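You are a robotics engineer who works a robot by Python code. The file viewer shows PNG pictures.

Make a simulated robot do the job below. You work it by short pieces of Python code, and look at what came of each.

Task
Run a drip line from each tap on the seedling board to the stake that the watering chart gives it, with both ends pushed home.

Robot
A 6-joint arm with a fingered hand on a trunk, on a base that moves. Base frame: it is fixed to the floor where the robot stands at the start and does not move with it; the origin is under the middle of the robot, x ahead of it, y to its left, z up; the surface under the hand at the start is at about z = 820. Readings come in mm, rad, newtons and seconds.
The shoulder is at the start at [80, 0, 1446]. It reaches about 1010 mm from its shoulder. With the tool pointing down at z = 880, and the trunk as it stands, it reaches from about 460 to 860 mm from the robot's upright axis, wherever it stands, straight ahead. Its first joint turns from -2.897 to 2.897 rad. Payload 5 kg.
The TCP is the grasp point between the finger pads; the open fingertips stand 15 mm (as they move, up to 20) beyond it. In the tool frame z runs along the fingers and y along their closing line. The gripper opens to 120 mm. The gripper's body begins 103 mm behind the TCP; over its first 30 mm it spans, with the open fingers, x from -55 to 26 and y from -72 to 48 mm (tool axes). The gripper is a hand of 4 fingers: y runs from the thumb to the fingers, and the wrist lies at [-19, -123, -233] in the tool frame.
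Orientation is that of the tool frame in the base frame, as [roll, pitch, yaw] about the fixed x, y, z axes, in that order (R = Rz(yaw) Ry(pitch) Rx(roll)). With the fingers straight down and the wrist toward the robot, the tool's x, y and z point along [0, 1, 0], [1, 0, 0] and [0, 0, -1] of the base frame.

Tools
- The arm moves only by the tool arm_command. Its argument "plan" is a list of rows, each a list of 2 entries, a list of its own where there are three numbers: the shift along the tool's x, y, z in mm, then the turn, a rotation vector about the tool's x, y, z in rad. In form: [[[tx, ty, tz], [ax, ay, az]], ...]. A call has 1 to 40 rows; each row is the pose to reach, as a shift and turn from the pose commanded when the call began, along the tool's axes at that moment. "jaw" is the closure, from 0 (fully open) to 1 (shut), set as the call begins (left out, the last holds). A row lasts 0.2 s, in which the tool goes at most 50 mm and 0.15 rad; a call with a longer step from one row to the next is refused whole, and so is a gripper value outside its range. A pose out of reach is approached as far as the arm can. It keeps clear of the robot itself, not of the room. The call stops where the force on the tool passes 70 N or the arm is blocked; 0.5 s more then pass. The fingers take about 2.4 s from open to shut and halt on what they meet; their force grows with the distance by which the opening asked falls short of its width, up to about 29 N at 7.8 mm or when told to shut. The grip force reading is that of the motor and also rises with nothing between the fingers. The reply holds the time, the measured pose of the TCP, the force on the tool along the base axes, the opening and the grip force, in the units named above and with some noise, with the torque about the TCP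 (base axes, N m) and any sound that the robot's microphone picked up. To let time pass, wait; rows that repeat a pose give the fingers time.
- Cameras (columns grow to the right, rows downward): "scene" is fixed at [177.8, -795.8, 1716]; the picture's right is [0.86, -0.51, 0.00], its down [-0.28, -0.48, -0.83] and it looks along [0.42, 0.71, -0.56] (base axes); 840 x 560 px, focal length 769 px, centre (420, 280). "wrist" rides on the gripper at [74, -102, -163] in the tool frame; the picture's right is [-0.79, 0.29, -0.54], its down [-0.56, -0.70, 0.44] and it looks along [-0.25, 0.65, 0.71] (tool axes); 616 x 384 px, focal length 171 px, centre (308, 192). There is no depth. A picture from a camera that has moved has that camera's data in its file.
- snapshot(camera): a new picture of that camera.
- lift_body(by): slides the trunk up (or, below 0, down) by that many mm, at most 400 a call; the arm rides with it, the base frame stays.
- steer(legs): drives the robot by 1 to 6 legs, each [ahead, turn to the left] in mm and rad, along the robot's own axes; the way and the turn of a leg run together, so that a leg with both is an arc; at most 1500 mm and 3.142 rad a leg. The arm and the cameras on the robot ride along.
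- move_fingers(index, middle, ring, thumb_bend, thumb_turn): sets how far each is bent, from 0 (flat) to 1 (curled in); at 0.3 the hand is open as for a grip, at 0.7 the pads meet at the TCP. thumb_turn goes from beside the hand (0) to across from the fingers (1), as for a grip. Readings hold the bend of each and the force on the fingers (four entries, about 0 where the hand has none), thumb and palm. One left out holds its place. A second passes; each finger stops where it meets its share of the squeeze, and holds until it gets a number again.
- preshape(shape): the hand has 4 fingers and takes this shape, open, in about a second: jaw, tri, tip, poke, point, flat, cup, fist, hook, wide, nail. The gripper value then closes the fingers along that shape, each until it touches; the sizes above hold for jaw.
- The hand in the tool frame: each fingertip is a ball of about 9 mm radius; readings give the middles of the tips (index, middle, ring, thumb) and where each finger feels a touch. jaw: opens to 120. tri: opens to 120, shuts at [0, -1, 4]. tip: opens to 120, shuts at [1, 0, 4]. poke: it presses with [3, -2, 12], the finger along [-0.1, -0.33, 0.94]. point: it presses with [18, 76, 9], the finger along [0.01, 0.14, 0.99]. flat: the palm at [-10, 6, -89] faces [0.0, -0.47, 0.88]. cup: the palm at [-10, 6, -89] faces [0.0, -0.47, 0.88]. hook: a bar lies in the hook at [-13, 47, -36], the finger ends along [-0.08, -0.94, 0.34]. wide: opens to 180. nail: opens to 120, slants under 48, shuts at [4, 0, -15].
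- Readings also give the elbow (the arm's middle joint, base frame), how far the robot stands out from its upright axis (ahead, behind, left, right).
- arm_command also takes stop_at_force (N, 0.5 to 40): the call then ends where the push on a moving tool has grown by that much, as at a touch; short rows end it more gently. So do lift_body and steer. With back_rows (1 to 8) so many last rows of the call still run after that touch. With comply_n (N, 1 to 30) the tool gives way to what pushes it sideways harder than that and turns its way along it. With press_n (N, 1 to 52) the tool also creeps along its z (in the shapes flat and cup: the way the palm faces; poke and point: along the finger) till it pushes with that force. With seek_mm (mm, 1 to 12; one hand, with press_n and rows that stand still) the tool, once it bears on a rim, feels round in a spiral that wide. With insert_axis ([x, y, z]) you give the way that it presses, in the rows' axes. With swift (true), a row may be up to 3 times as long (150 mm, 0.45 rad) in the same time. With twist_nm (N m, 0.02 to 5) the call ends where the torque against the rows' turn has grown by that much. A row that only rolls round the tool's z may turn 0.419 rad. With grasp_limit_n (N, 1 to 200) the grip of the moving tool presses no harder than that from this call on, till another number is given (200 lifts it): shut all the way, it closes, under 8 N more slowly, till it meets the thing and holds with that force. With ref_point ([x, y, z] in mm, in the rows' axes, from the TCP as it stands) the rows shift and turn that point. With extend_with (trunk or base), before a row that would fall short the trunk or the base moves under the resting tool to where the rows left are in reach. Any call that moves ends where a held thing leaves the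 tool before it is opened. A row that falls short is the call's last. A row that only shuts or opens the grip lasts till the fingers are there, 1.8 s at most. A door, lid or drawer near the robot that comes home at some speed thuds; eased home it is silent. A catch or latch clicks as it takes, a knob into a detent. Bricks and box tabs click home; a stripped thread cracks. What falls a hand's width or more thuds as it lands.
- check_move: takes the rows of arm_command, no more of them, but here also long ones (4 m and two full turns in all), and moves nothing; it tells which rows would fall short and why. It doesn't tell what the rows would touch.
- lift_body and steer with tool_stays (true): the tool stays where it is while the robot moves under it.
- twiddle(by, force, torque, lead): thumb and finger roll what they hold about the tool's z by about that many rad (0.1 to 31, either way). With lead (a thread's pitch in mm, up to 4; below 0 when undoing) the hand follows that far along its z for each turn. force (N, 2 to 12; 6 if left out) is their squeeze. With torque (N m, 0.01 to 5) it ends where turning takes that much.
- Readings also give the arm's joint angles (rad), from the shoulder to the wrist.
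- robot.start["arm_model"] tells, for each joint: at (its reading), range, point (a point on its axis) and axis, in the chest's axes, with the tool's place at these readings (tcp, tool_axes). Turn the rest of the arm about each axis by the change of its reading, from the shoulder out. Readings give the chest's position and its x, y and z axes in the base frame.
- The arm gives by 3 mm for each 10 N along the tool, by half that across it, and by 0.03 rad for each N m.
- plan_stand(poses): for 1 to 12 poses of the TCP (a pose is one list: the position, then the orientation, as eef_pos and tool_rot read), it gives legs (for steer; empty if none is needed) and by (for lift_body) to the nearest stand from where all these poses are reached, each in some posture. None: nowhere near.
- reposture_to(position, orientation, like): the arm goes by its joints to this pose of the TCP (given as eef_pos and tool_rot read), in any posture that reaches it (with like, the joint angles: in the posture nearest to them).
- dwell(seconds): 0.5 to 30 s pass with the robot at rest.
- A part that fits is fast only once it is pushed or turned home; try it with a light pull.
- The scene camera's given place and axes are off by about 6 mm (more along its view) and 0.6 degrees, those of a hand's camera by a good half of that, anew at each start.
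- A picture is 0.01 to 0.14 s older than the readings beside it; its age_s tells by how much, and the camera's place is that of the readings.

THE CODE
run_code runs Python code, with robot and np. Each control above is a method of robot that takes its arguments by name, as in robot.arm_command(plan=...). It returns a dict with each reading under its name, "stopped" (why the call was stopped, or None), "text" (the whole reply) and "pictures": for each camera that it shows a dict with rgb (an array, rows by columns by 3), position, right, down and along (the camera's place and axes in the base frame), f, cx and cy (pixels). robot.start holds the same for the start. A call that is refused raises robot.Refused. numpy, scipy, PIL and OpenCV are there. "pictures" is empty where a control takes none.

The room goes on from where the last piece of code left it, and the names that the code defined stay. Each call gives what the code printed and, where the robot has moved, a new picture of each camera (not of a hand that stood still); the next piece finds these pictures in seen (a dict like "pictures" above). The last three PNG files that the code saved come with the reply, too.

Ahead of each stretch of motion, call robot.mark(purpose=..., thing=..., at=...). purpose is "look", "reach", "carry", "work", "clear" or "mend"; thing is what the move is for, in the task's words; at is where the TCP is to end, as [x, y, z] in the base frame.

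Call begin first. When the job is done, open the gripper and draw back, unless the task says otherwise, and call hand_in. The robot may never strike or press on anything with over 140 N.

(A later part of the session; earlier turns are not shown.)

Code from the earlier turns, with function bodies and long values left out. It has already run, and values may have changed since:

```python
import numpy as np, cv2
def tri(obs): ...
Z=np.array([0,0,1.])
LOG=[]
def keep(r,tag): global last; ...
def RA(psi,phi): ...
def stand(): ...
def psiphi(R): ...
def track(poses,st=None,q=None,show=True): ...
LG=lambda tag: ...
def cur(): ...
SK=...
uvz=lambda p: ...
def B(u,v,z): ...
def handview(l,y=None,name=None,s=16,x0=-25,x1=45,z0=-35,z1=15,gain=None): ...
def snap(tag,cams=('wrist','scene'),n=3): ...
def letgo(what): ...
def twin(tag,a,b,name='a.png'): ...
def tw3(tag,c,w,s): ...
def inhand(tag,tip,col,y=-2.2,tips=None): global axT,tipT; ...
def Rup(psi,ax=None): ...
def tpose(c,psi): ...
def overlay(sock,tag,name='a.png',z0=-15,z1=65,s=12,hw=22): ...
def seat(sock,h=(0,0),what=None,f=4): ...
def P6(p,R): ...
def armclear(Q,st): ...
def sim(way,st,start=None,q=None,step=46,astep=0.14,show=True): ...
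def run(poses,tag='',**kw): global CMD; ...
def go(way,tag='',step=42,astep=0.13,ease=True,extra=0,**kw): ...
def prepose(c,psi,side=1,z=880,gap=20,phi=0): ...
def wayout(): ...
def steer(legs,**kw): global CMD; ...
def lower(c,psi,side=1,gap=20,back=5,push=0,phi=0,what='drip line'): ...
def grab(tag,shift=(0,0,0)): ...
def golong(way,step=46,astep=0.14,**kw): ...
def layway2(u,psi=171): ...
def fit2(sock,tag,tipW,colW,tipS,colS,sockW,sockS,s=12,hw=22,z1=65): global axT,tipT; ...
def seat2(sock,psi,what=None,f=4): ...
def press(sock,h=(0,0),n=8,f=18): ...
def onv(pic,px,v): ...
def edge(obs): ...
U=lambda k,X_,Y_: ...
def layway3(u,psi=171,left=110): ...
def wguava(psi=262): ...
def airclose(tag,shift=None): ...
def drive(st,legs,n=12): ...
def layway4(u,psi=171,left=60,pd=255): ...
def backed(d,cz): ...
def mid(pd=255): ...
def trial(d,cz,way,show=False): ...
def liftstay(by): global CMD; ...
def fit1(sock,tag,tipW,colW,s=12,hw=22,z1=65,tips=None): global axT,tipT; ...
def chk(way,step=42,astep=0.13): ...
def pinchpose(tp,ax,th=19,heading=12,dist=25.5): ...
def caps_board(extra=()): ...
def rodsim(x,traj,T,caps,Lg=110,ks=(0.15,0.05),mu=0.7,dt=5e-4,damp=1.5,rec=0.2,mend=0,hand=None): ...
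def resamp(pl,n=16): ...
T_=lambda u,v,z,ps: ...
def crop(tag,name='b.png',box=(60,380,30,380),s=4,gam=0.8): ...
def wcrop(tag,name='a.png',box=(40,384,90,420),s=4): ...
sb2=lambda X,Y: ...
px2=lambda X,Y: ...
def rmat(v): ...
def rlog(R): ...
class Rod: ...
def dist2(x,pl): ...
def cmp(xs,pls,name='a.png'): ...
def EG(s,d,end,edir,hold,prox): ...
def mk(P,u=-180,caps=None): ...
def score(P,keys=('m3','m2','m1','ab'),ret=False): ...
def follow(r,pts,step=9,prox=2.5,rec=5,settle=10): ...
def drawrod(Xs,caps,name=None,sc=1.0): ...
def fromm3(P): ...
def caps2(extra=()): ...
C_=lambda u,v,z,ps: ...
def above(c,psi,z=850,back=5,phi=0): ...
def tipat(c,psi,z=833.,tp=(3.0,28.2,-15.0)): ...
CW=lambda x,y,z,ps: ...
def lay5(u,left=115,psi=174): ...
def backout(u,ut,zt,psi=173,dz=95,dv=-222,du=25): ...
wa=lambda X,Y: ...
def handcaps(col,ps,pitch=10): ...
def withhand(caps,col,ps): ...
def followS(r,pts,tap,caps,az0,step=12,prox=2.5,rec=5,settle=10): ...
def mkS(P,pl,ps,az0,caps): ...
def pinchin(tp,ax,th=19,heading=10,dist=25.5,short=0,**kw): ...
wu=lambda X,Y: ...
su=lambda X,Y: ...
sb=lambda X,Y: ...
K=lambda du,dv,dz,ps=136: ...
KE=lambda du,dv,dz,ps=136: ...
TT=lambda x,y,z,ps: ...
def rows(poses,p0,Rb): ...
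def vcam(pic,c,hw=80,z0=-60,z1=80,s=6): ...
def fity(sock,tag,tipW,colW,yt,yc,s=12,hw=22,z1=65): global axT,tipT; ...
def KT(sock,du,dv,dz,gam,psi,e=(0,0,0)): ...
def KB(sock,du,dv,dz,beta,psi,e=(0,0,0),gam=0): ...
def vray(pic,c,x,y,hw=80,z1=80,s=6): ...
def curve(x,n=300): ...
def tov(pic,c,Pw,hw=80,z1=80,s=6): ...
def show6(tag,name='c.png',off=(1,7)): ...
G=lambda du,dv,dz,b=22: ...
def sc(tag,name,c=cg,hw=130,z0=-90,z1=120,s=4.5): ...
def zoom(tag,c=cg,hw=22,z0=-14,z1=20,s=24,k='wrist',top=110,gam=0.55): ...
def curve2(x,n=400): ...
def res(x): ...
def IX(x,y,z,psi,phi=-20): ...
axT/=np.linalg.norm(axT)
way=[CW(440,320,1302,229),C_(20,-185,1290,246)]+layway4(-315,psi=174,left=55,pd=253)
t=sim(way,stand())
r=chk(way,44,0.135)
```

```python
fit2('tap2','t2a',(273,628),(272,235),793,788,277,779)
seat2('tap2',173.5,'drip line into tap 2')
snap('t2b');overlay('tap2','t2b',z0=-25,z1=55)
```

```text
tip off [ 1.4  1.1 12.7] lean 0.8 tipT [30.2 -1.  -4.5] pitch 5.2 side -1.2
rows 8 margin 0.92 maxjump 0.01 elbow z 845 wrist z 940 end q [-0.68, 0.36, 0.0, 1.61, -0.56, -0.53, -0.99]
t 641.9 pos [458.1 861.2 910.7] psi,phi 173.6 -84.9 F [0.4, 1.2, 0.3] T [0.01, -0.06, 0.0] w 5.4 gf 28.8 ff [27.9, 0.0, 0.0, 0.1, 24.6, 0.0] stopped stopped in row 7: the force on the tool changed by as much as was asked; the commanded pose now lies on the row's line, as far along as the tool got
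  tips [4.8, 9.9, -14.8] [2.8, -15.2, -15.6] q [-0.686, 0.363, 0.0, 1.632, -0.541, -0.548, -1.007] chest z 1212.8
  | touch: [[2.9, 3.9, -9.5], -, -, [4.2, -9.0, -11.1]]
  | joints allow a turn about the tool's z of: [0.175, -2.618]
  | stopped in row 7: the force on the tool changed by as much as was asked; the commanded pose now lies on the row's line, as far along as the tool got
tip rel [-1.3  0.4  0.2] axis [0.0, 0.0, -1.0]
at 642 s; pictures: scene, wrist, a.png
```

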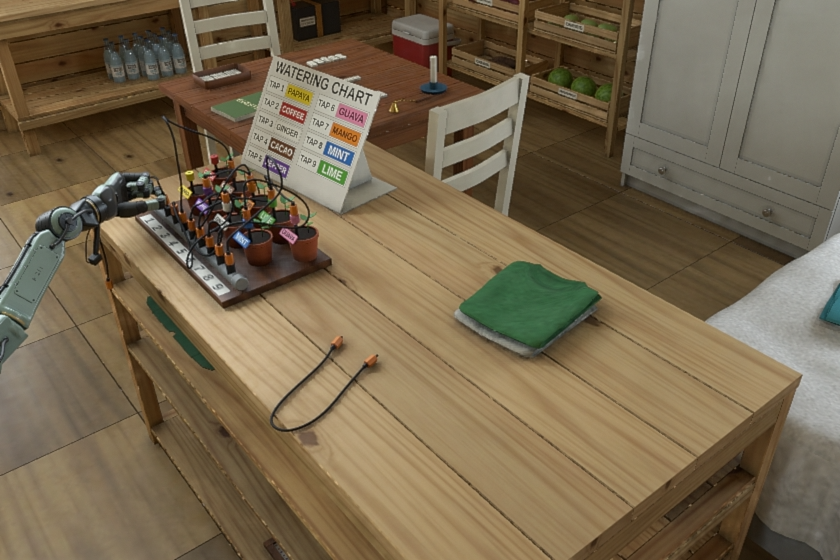

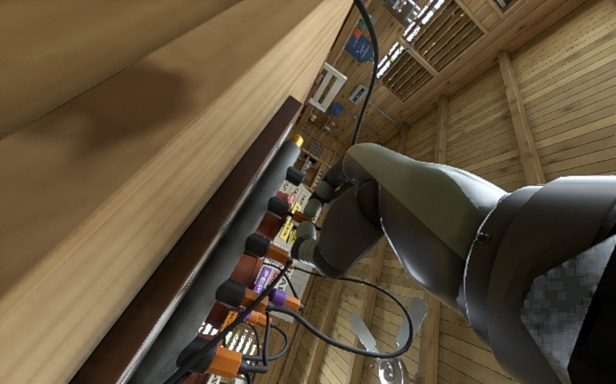

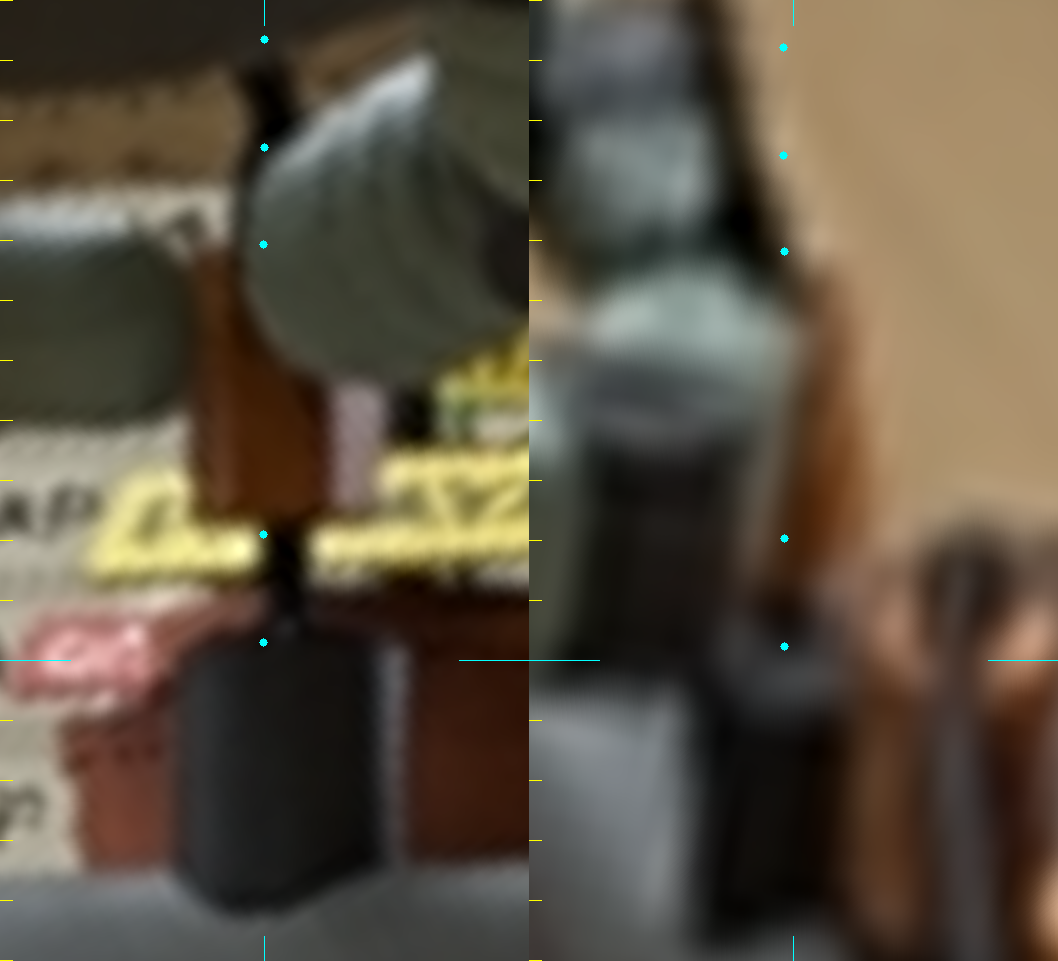

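```python
ok=press('tap2',h=(0.4,-0.4),n=4,f=6)
snap('t2c');overlay('tap2','t2c',z0=-25,z1=55)
```

```text
rows 4 margin 0.93 maxjump 0.00 elbow z 845 wrist z 949 end q [-0.68, 0.36, 0.0, 1.63, -0.54, -0.55, -1.0]
t 643.3 pos [458.6 861.  909.7] psi,phi 173.6 -85.1 F [2.1, 2.6, 4.5] T [0.07, -0.02, 0.01] w 5.4 gf 28.7 ff [28.4, 0.0, 0.1, 0.0, 24.0, 0.0] stopped None
  tips [4.8, 9.9, -14.8] [2.8, -15.2, -15.6] q [-0.686, 0.358, 0.0, 1.625, -0.553, -0.534, -0.993] chest z 1212.8
  | mean force: [1.77, 2.33, 3.52]
  | touch: [[2.1, 3.8, -8.8], -, -, [3.5, -9.0, -10.6]]
  | joints allow a turn about the tool's z of: [0.175, -2.618]
tip rel [-0.7  0.3 -0.8] no snap
at 643 s; pictures: scene, wrist, a.png
```

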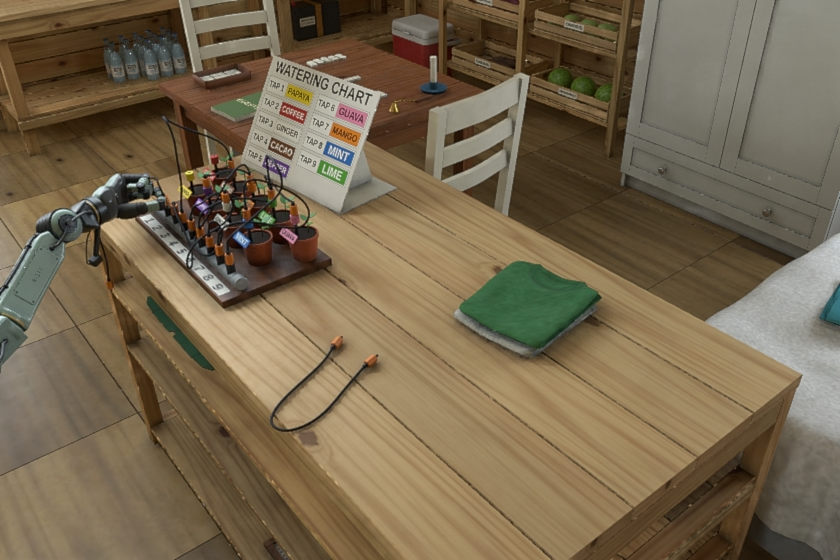

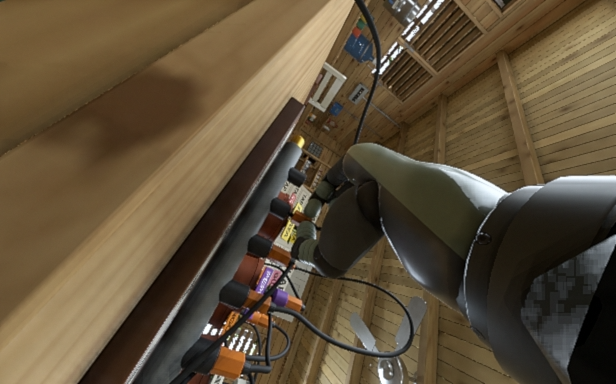

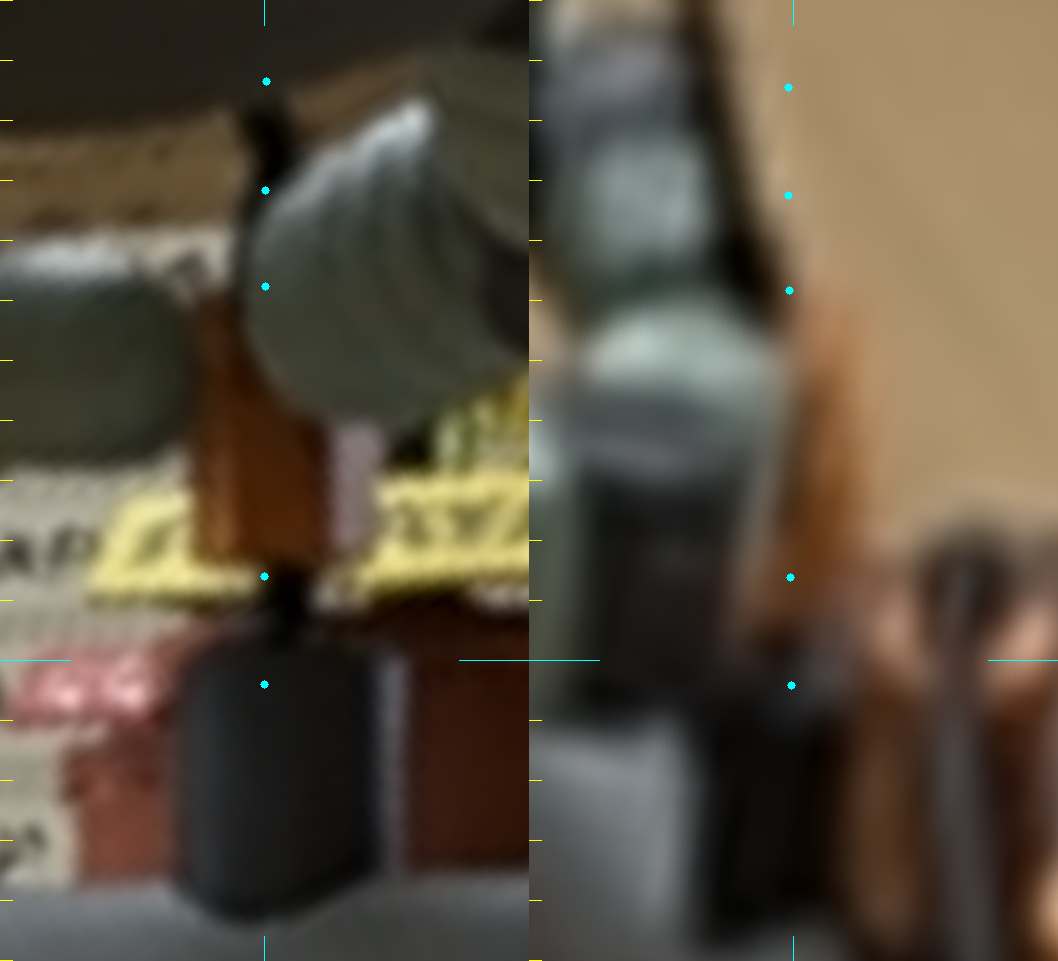

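```python
ok=press('tap2',h=(1.4,0.8),n=8,f=20)
snap('t2d');overlay('tap2','t2d',z0=-25,z1=55)
```

```text
rows 8 margin 0.95 maxjump 0.01 elbow z 846 wrist z 944 end q [-0.68, 0.36, 0.0, 1.62, -0.56, -0.53, -0.99]
t 645.2 pos [458.4 863.4 900.9] psi,phi 173.7 -85.3 F [-0.7, 3.2, 17.2] T [0.03, 0.19, -0.05] w 5.3 gf 29.1 ff [30.5, 0.0, 0.1, 0.0, 25.9, 0.0] stopped None
  tips [4.8, 9.9, -14.8] [-1.1, -14.7, -16.0] q [-0.686, 0.356, 0.0, 1.597, -0.585, -0.504, -0.955] chest z 1212.0
  | mean force: [-0.32, 3.02, 14.47]
  | touch: [[1.2, 4.8, -9.6], -, -, [-2.8, -9.2, -11.0]]
  | joints allow a turn about the tool's z of: [0.175, -2.443]
tip rel [-0.8  2.9 -9.6] no snap
at 645 s; pictures: scene, wrist, a.png
```

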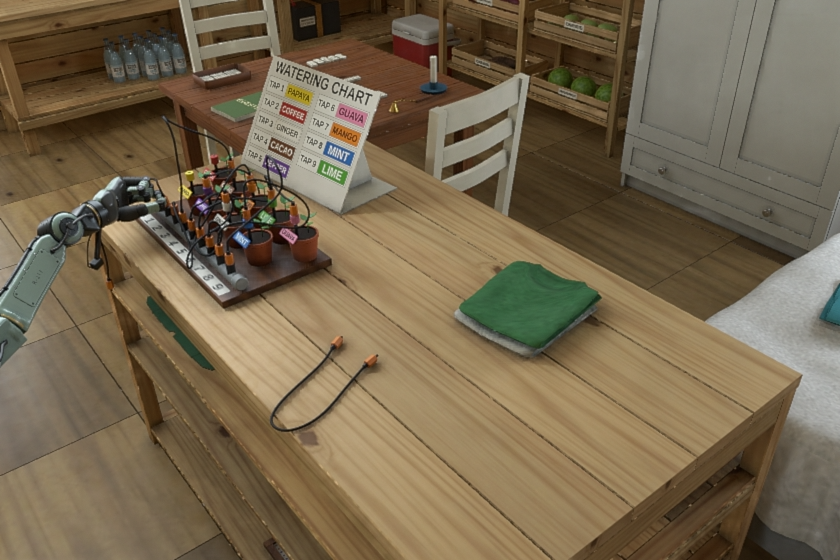

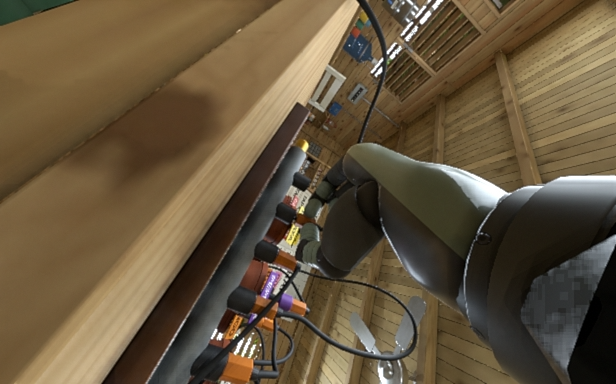

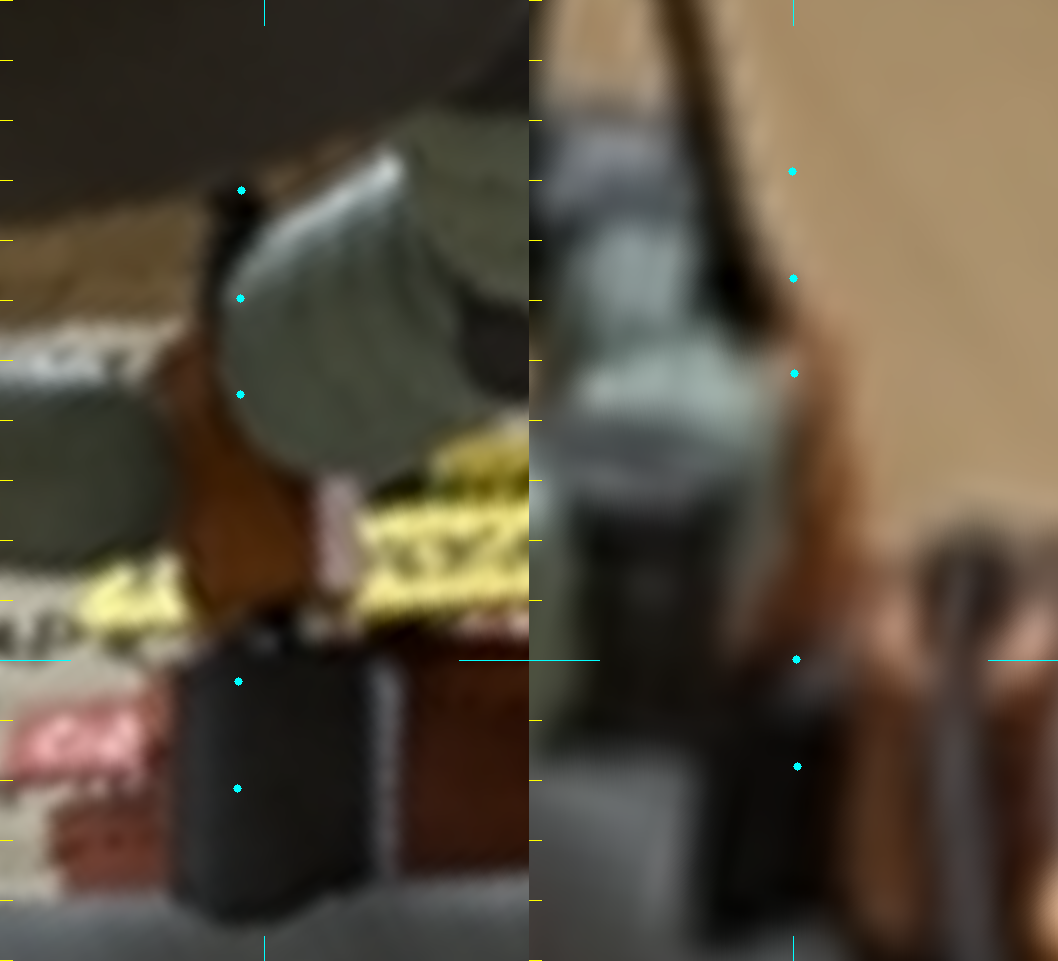

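```python
ok=press('tap2',h=(2.7,-2.3),n=7,f=22)
snap('t2e');overlay('tap2','t2e',z0=-25,z1=55)
```

```text
rows 7 margin 0.98 maxjump 0.01 elbow z 845 wrist z 935 end q [-0.68, 0.36, 0.0, 1.59, -0.58, -0.5, -0.96]
t 647.0 pos [460.6 862.4 897.1] psi,phi 173.8 -85.3 F [-0.9, 5.6, 22.7] T [0.12, 0.34, -0.02] w 5.5 gf 28.2 ff [31.5, 0.0, 0.0, 0.1, 26.1, 0.1] stopped None
  tips [5.4, 10.9, -14.6] [-1.3, -15.2, -16.7] q [-0.681, 0.354, 0.0, 1.585, -0.586, -0.485, -0.944] chest z 1212.1
  | mean force: [-2.78, 5.0, 18.79]
  | touch: [[2.1, 4.7, -10.3], -, -, [-4.0, -8.2, -9.8]]
  | joints allow a turn about the tool's z of: [0.0, -2.443]
  | heard: snap
tip rel [  1.4   2.  -13.4] SNAP
at 647 s; pictures: scene, wrist, a.png
```

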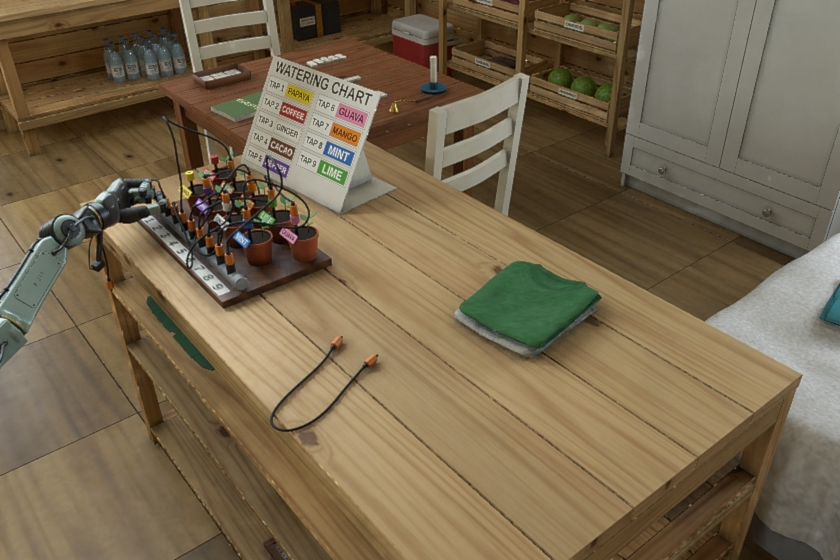

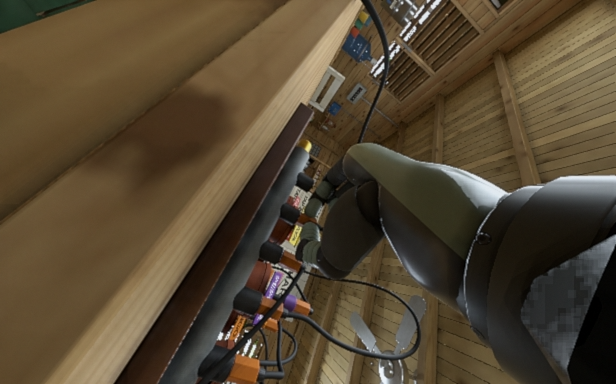

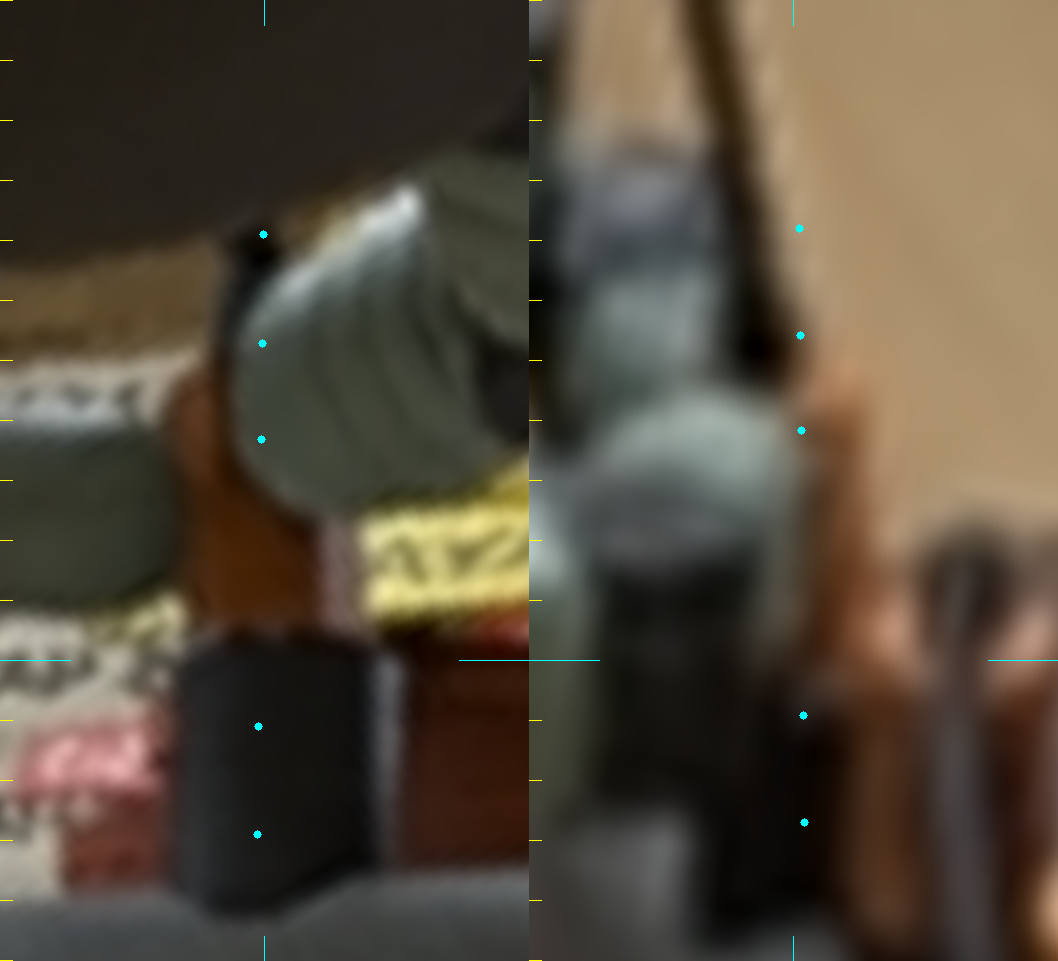

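```python
S=LG('t2e')['pics']['scene'];crop('t2e','a.png',box=(160,340,50,200),s=6)
for v_ in(-125,-135,-145): print(v_,np.round(uvz(onv(S,(109.3,284),v_))))
p,R=cur()
way=[(p-30*R[:,2]+2*Z,R),(B(-308,-120,912),RA(176,-82)),(B(-312,-205,872),RA(180,-76)),(B(-375,-215,750),RA(184,-72))]
t=sim(way,stand());chk(way)
for ps in(176,182,188): track([(B(-445,-122,672),RA(ps,-76))],stand(),t['q'])
```

```text
-125 [-525. -125.  609.]
-135 [-478. -135.  638.]
-145 [-431. -145.  667.]
rows 10 margin 0.45 maxjump 0.14 elbow z 804 wrist z 841 end q [-1.03, 0.03, 0.0, 1.76, -0.73, -0.62, -0.64]
   clearance 126 [-256. -268.  933.]
every row is in reach
fingertips at the last pose, as now bent (base frame): [[215.0, 896.0, 738.0], [170.0, 880.0, 770.0], [169.0, 879.0, 794.0], [217.0, 870.0, 744.0]]
rows 1 margin 0.95 maxjump 0.84 elbow z 851 wrist z 747 end q [-1.01, 0.39, 0.0, 0.99, -1.52, -0.53, 0.2]
rows 1 margin 1.03 maxjump 0.75 elbow z 842 wrist z 747 end q [-0.97, 0.34, 0.0, 1.06, -1.46, -0.39, 0.11]
rows 1 margin 1.08 maxjump 0.64 elbow z 835 wrist z 747 end q [-0.92, 0.3, 0.0, 1.12, -1.36, -0.24, -0.02]
at 647 s; pictures: scene, wrist, a.png
```

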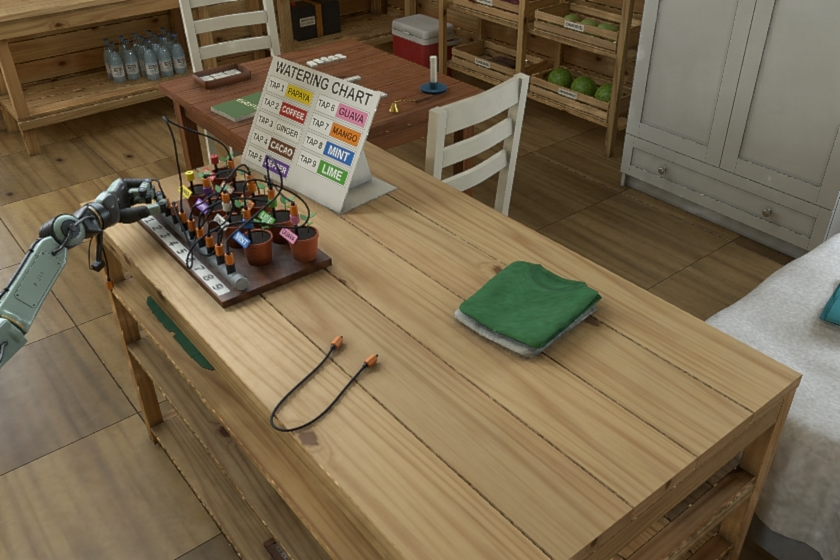

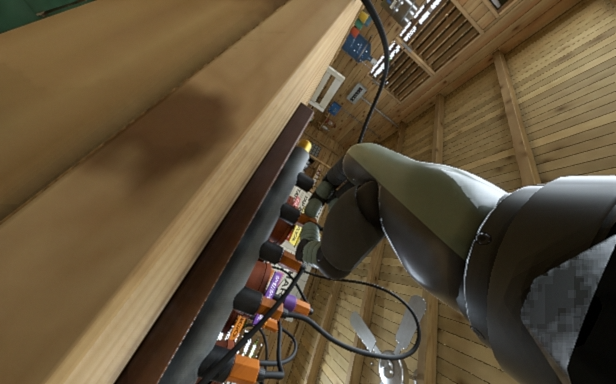

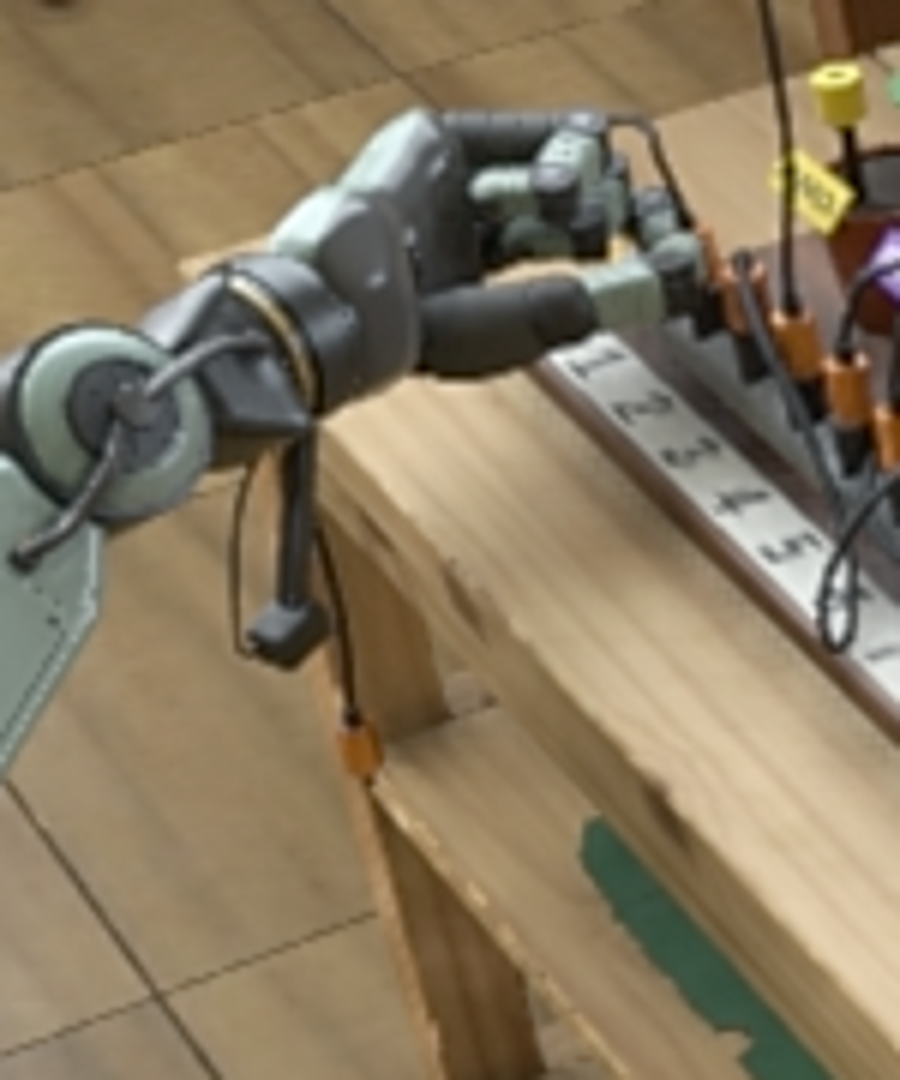

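```python
letgo('drip line at tap 2')
p,R=cur();way[0]=(p-30*R[:,2]+2*Z,R);way[-1]=(B(-385,-222,735),RA(183,-73))
robot.mark(purpose='reach',thing='free end of drip line 2',at=[float(v) for v in B(-432,-130,672)])
go(way,jaw=0.7)
snap('hg2');wcrop('hg2','a.png',box=(60,384,90,420),s=3);crop('hg2','b.png',box=(150,370,10,230),s=5)
```

```text
t 647.8 pos [460.6 862.  897.1] psi,phi 173.6 -84.7 F [-4.6, 4.4, 3.3] T [0.08, 0.15, -0.02] w 5.6 gf 29.2 ff [32.2, 0.0, 0.1, 0.0, 26.9, 0.0] stopped None
  tips [5.4, 10.9, -14.6] [-1.3, -15.2, -16.7] q [-0.682, 0.356, 0.0, 1.599, -0.565, -0.513, -0.969] chest z 1211.8
  | mean force: [-2.52, 4.66, 10.9]
  | touch: [[2.2, 5.3, -9.4], -, -, [-3.6, -7.9, -9.8]]
  | joints allow a turn about the tool's z of: [0.175, -2.443]
t 650.4 pos [460.7 862.5 897.3] psi,phi 173.5 -84.6 F [-0.1, 0.5, 0.1] T [-0.02, 0.0, 0.01] w 27.5 gf 0.1 ff [0.0, 0.0, 0.0, 0.1, 0.0, 0.0] stopped None
  tips [3.9, 22.4, -14.9] [3.1, -23.6, -15.6] q [-0.684, 0.358, 0.0, 1.599, -0.569, -0.515, -0.965] chest z 1211.9
  | mean force: [-0.46, 0.35, -0.04]
  | joints allow a turn about the tool's z of: [0.175, -2.443]
rows 11 margin 0.45 maxjump 0.13 elbow z 804 wrist z 822 end q [-1.07, 0.04, 0.0, 1.69, -0.88, -0.61, -0.49]
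t 653.1 pos [225.  894.5 732.3] psi,phi 182.7 -73.4 F [-1.3, -0.3, -0.2] T [0.0, -0.01, 0.03] w 35.6 gf 0.0 ff [0.0, 0.0, 0.0, 0.0, 0.0, 0.0] stopped None
  tips [2.8, 28.0, -14.7] [3.5, -28.0, -15.6] q [-1.065, 0.028, 0.0, 1.689, -0.894, -0.604, -0.483] chest z 1211.9
  | joints allow a turn about the tool's z of: [0.0, -2.967]
  err [ 2.3 -5.1 -2.7] [ 0.3 -0.4 -0.2]
at 653 s; pictures: scene, wrist, a.png, b.png
```

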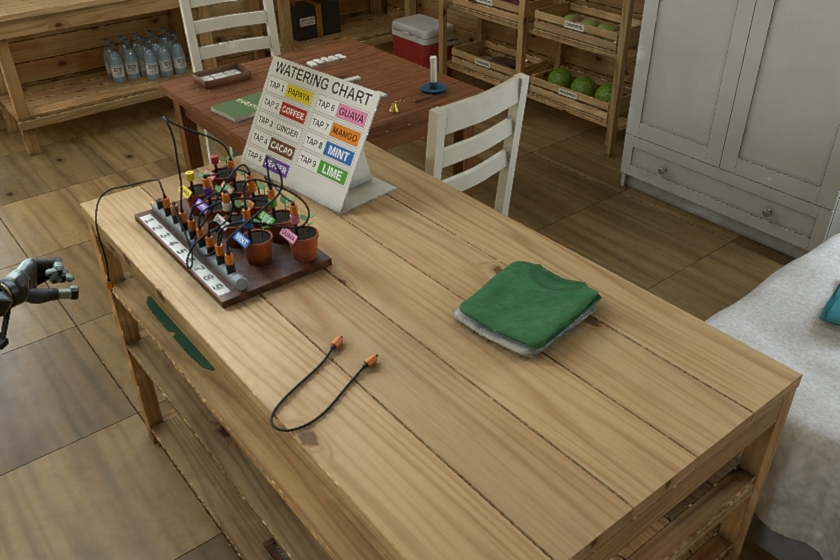

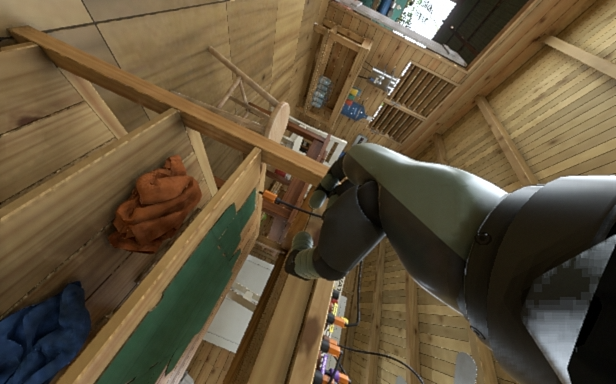

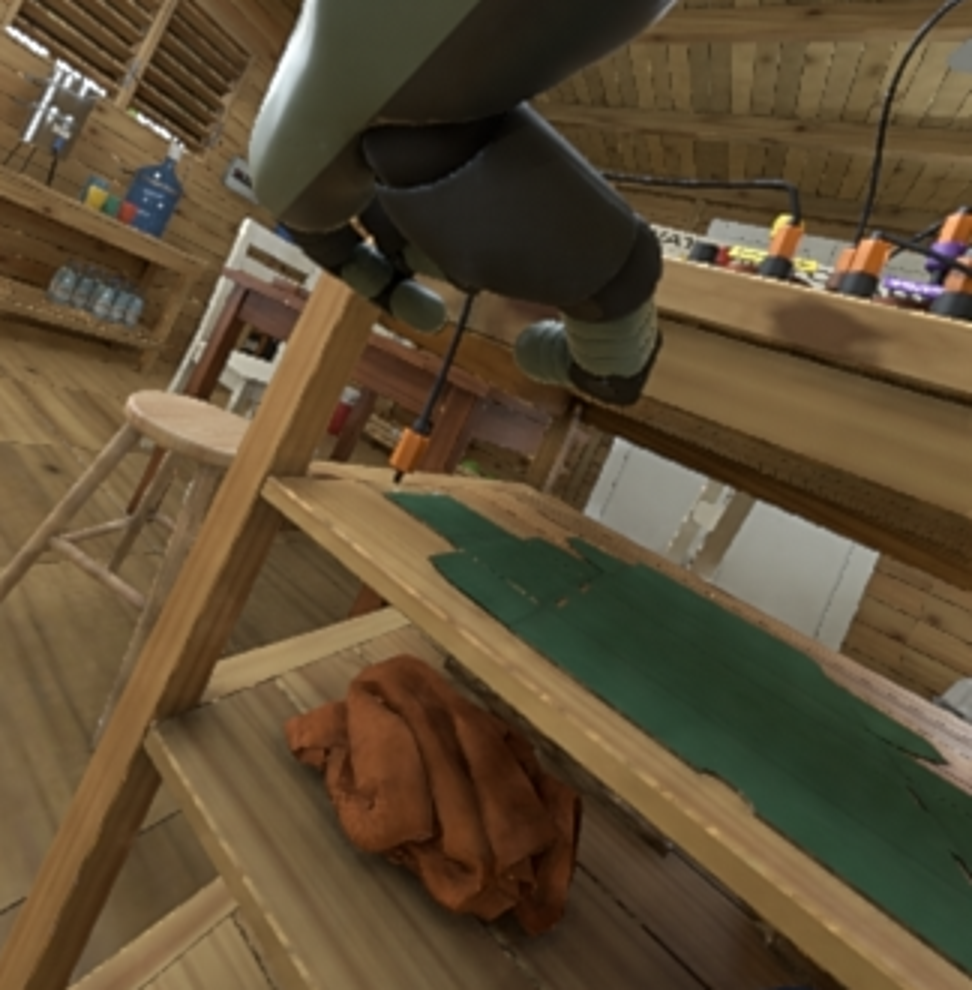

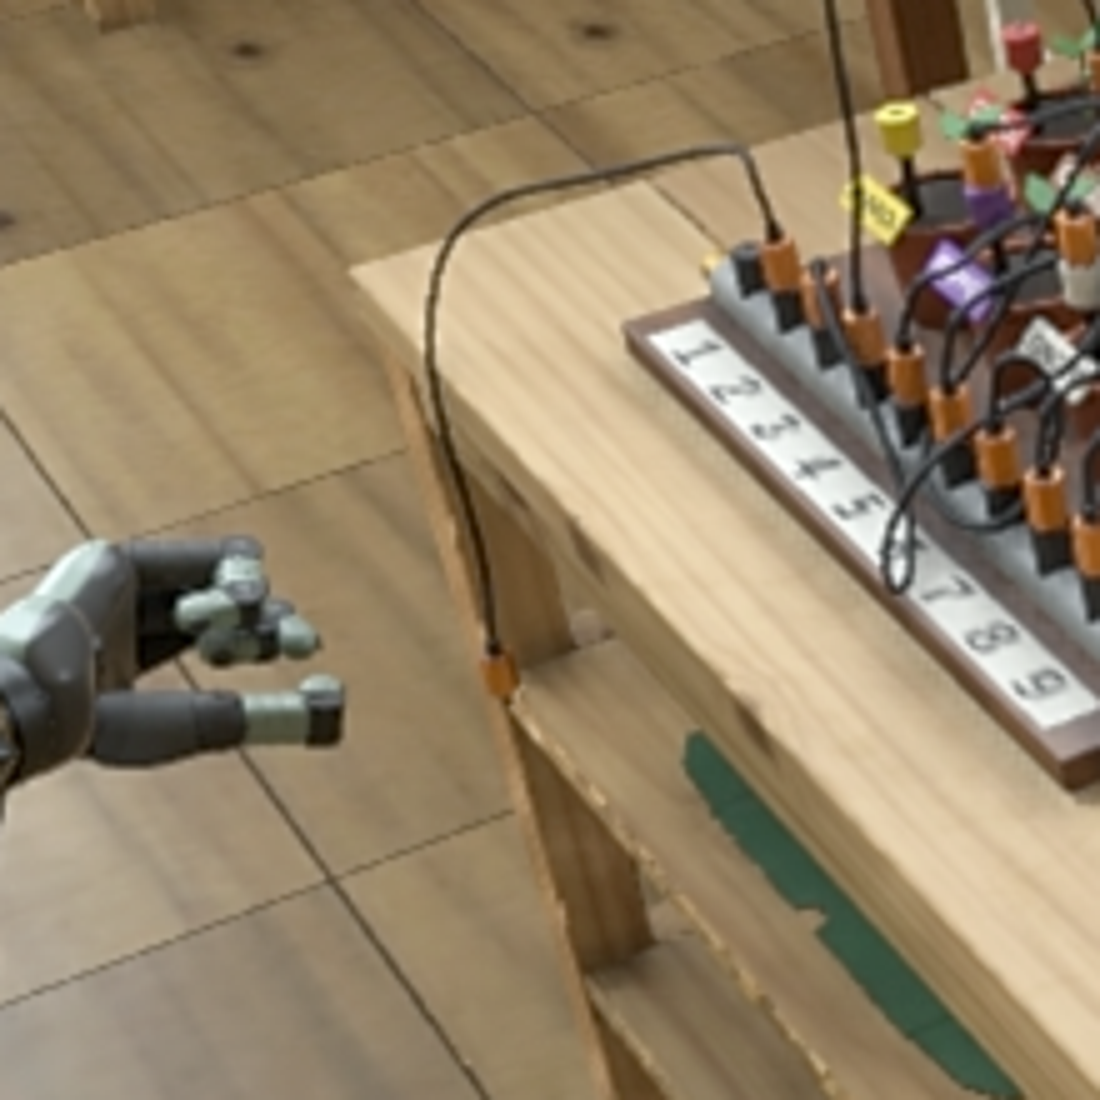

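```python
c=twin('hg2',(419-450/3,60+410/3),(10+499/5-0.4,150+675/5-0.4))
```

```text
centre [-434.8 -144.6  663.8] [array([-0.6,  0.1]), array([-0.2, -0.3])]
at 653 s; pictures: a.png
```

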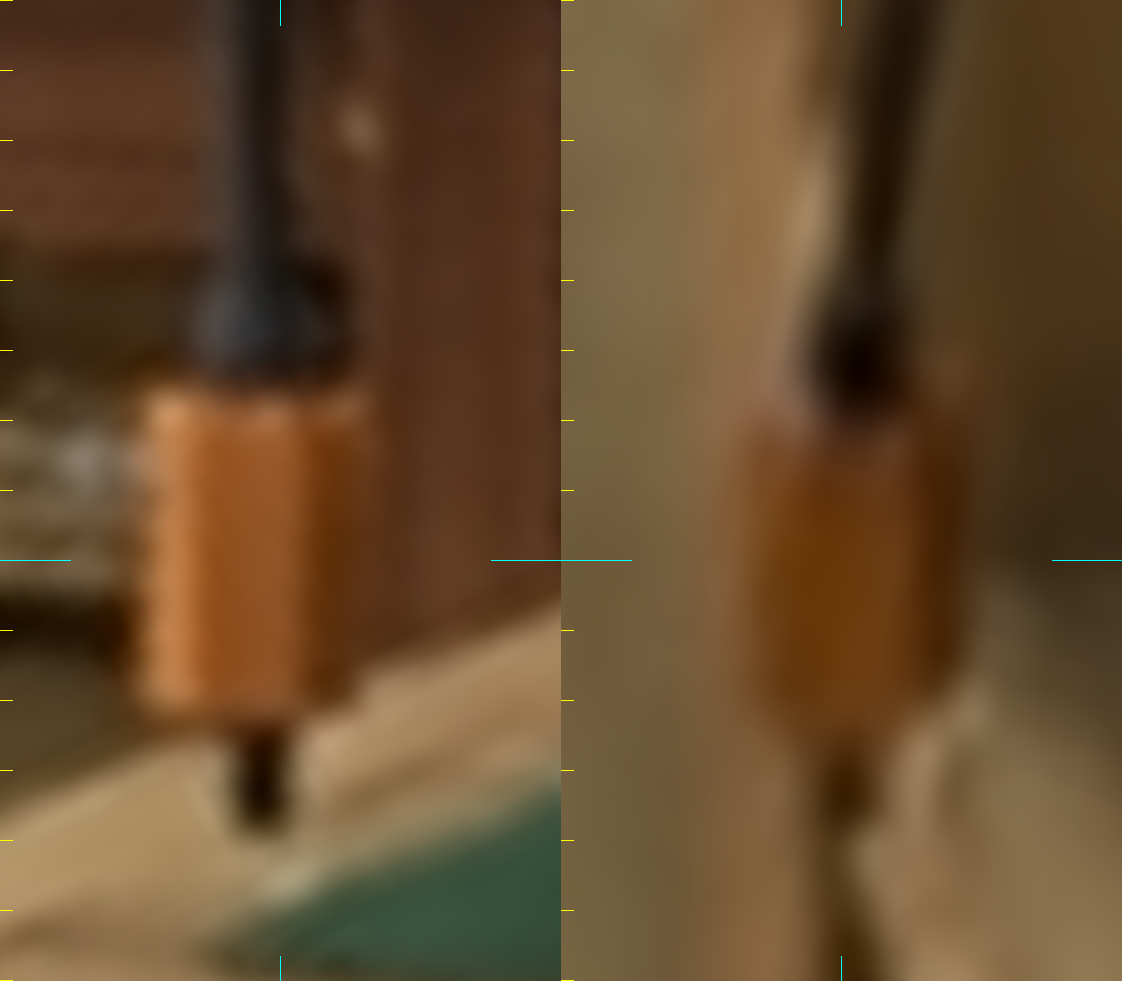

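```python
tp=tw3('hg2',c,(258,832),(843,822));cl=tw3('hg2',c,(265,268),(865,290));ax=(tp-cl)/np.linalg.norm(tp-cl);print(ax,np.linalg.norm(tp-cl))
for hd in(-4,2,8):
    p,R=pinchpose(tp,ax,18,hd,25.5);print(hd,psiphi(R),uvz(p));sim([(p-R[:,2]*60,R),(p,R)],stand())
for ps in(150,160,171,180):
    R=RA(ps,-72);p=SK['coffee']-R@np.array([27,-4,-7]);print(ps,[np.round(uvz(p+R@qq)).tolist() for qq in([74,-102,-163],[10,-70,-90],[3,-45,-25])],end=' ');track([(p,R)],stand(),np.array([-0.6,0.7,0,1.2,-0.7,-0.9,-0.6]))
```

```text
[-436.7 -144.1  643.9] [array([-0.1,  0. ]), array([-0., -0.])]
[-436.  -143.1  683.4] [array([-0.7,  0.1]), array([-0.3, -0.4])]
[-0.  0. -1.] 39.55441136411156
-4 (np.float64(175.97870711240253), np.float64(-70.27498374388169)) [-434.7 -128.8  668.2]
rows 5 margin 0.96 maxjump 0.18 elbow z 810 wrist z 764 end q [-1.0, 0.34, 0.0, 1.12, -1.24, -0.52, -0.01]
   clearance 181 [-358. -363.  764.]
2 (np.float64(181.9746715222302), np.float64(-70.35899484822379)) [-436.2 -128.7  668.2]
rows 5 margin 0.95 maxjump 0.15 elbow z 809 wrist z 763 end q [-0.96, 0.3, 0.0, 1.17, -1.12, -0.4, -0.17]
   clearance 172 [-335. -354.  763.]
8 (np.float64(187.97174195160062), np.float64(-70.46111313042667)) [-437.8 -128.8  668.2]
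rows 5 margin 0.93 maxjump 0.14 elbow z 808 wrist z 762 end q [-0.91, 0.27, 0.0, 1.21, -0.87, -0.27, -0.43]
   clearance 160 [-313. -342.  762.]
150 [[-393.0, -35.0, 948.0], [-363.0, 55.0, 986.0], [-344.0, 121.0, 973.0]] rows 1 margin 0.38 maxjump 0.79 elbow z 1091 wrist z 1059 end q [-0.7, 1.18, 0.0, 0.41, -1.17, -0.72, -0.13]
160 [[-360.0, -36.0, 948.0], [-346.0, 58.0, 986.0], [-339.0, 126.0, 973.0]] rows 1 margin 0.74 maxjump 0.43 elbow z 1026 wrist z 1059 end q [-0.66, 1.0, 0.0, 0.77, -0.8, -0.65, -0.57]
171 [[-324.0, -31.0, 948.0], [-329.0, 64.0, 986.0], [-334.0, 132.0, 973.0]] rows 1 margin 0.91 maxjump 0.40 elbow z 997 wrist z 1059 end q [-0.6, 0.92, 0.0, 0.94, -0.38, -0.58, -1.0]
180 [[-296.0, -21.0, 948.0], [-315.0, 71.0, 986.0], [-331.0, 138.0, 973.0]] rows 1 margin 0.97 maxjump 0.78 elbow z 987 wrist z 1059 end q [-0.55, 0.89, 0.0, 1.0, -0.0, -0.57, -1.38]
at 653 s; pictures: none, as the robot has not moved
```

```python
import inspect
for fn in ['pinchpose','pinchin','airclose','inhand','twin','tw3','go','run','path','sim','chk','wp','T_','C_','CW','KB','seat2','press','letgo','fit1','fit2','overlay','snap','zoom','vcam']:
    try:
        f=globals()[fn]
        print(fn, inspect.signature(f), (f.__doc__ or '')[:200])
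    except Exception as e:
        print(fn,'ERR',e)
print(c,tp,cl,ax)
print(uvz(c),uvz(tp))
print(cur())
```

```text
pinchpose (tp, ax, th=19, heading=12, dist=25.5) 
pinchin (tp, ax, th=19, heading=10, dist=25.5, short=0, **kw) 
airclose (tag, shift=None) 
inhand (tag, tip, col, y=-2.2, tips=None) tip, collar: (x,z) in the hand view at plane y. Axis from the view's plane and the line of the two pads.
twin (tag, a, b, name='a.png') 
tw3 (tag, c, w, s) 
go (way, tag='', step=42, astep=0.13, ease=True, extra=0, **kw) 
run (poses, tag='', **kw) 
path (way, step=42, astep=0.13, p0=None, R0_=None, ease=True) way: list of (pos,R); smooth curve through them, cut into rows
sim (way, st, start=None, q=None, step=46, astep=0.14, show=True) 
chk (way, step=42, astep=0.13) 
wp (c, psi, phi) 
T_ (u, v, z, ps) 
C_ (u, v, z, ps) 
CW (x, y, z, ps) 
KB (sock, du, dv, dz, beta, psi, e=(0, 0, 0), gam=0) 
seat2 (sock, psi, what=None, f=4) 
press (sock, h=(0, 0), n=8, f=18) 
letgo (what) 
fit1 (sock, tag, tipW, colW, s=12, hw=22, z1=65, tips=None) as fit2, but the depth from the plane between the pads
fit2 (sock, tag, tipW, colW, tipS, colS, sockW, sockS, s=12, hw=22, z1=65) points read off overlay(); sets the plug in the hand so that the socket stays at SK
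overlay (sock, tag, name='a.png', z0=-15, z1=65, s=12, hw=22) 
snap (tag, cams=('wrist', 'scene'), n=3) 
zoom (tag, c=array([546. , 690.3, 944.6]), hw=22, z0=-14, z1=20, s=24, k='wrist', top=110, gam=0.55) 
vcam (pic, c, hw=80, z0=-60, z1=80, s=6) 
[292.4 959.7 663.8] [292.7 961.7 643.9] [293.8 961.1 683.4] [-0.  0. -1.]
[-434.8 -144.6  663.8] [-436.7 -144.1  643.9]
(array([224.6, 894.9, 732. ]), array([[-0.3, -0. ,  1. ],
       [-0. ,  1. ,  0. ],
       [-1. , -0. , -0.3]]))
at 653 s; pictures: none, as the robot has not moved
```

```python
snap('n0')
from PIL import Image
print(type(LG), type(LOG))
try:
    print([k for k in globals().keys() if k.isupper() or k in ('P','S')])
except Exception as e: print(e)
pw=robot.snapshot(camera='wrist'); ps_=robot.snapshot(camera='scene')
print(pw.keys())
Image.fromarray(pw['pictures']['wrist']['rgb']).resize((1232,768),Image.LANCZOS).save('a.png')
Image.fromarray(ps_['pictures']['scene']['rgb']).resize((1260,840),Image.LANCZOS).save('b.png')
```

```text
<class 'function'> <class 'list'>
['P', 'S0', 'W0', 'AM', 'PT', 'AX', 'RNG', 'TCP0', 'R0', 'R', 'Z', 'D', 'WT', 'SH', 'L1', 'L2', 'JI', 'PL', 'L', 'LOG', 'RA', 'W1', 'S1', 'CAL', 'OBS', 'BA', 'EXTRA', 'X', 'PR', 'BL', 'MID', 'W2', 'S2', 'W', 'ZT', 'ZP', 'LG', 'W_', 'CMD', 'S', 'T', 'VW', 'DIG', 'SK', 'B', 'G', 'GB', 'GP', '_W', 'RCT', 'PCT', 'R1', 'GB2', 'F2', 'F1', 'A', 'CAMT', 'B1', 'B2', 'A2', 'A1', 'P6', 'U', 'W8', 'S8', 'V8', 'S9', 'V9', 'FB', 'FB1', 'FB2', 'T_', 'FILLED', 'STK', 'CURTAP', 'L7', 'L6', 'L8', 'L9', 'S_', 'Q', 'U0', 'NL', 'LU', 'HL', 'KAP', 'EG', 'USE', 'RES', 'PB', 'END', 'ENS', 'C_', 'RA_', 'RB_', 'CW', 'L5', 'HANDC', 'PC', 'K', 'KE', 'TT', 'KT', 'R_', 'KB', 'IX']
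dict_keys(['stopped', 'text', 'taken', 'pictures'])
at 653 s; pictures: a.png, b.png
```

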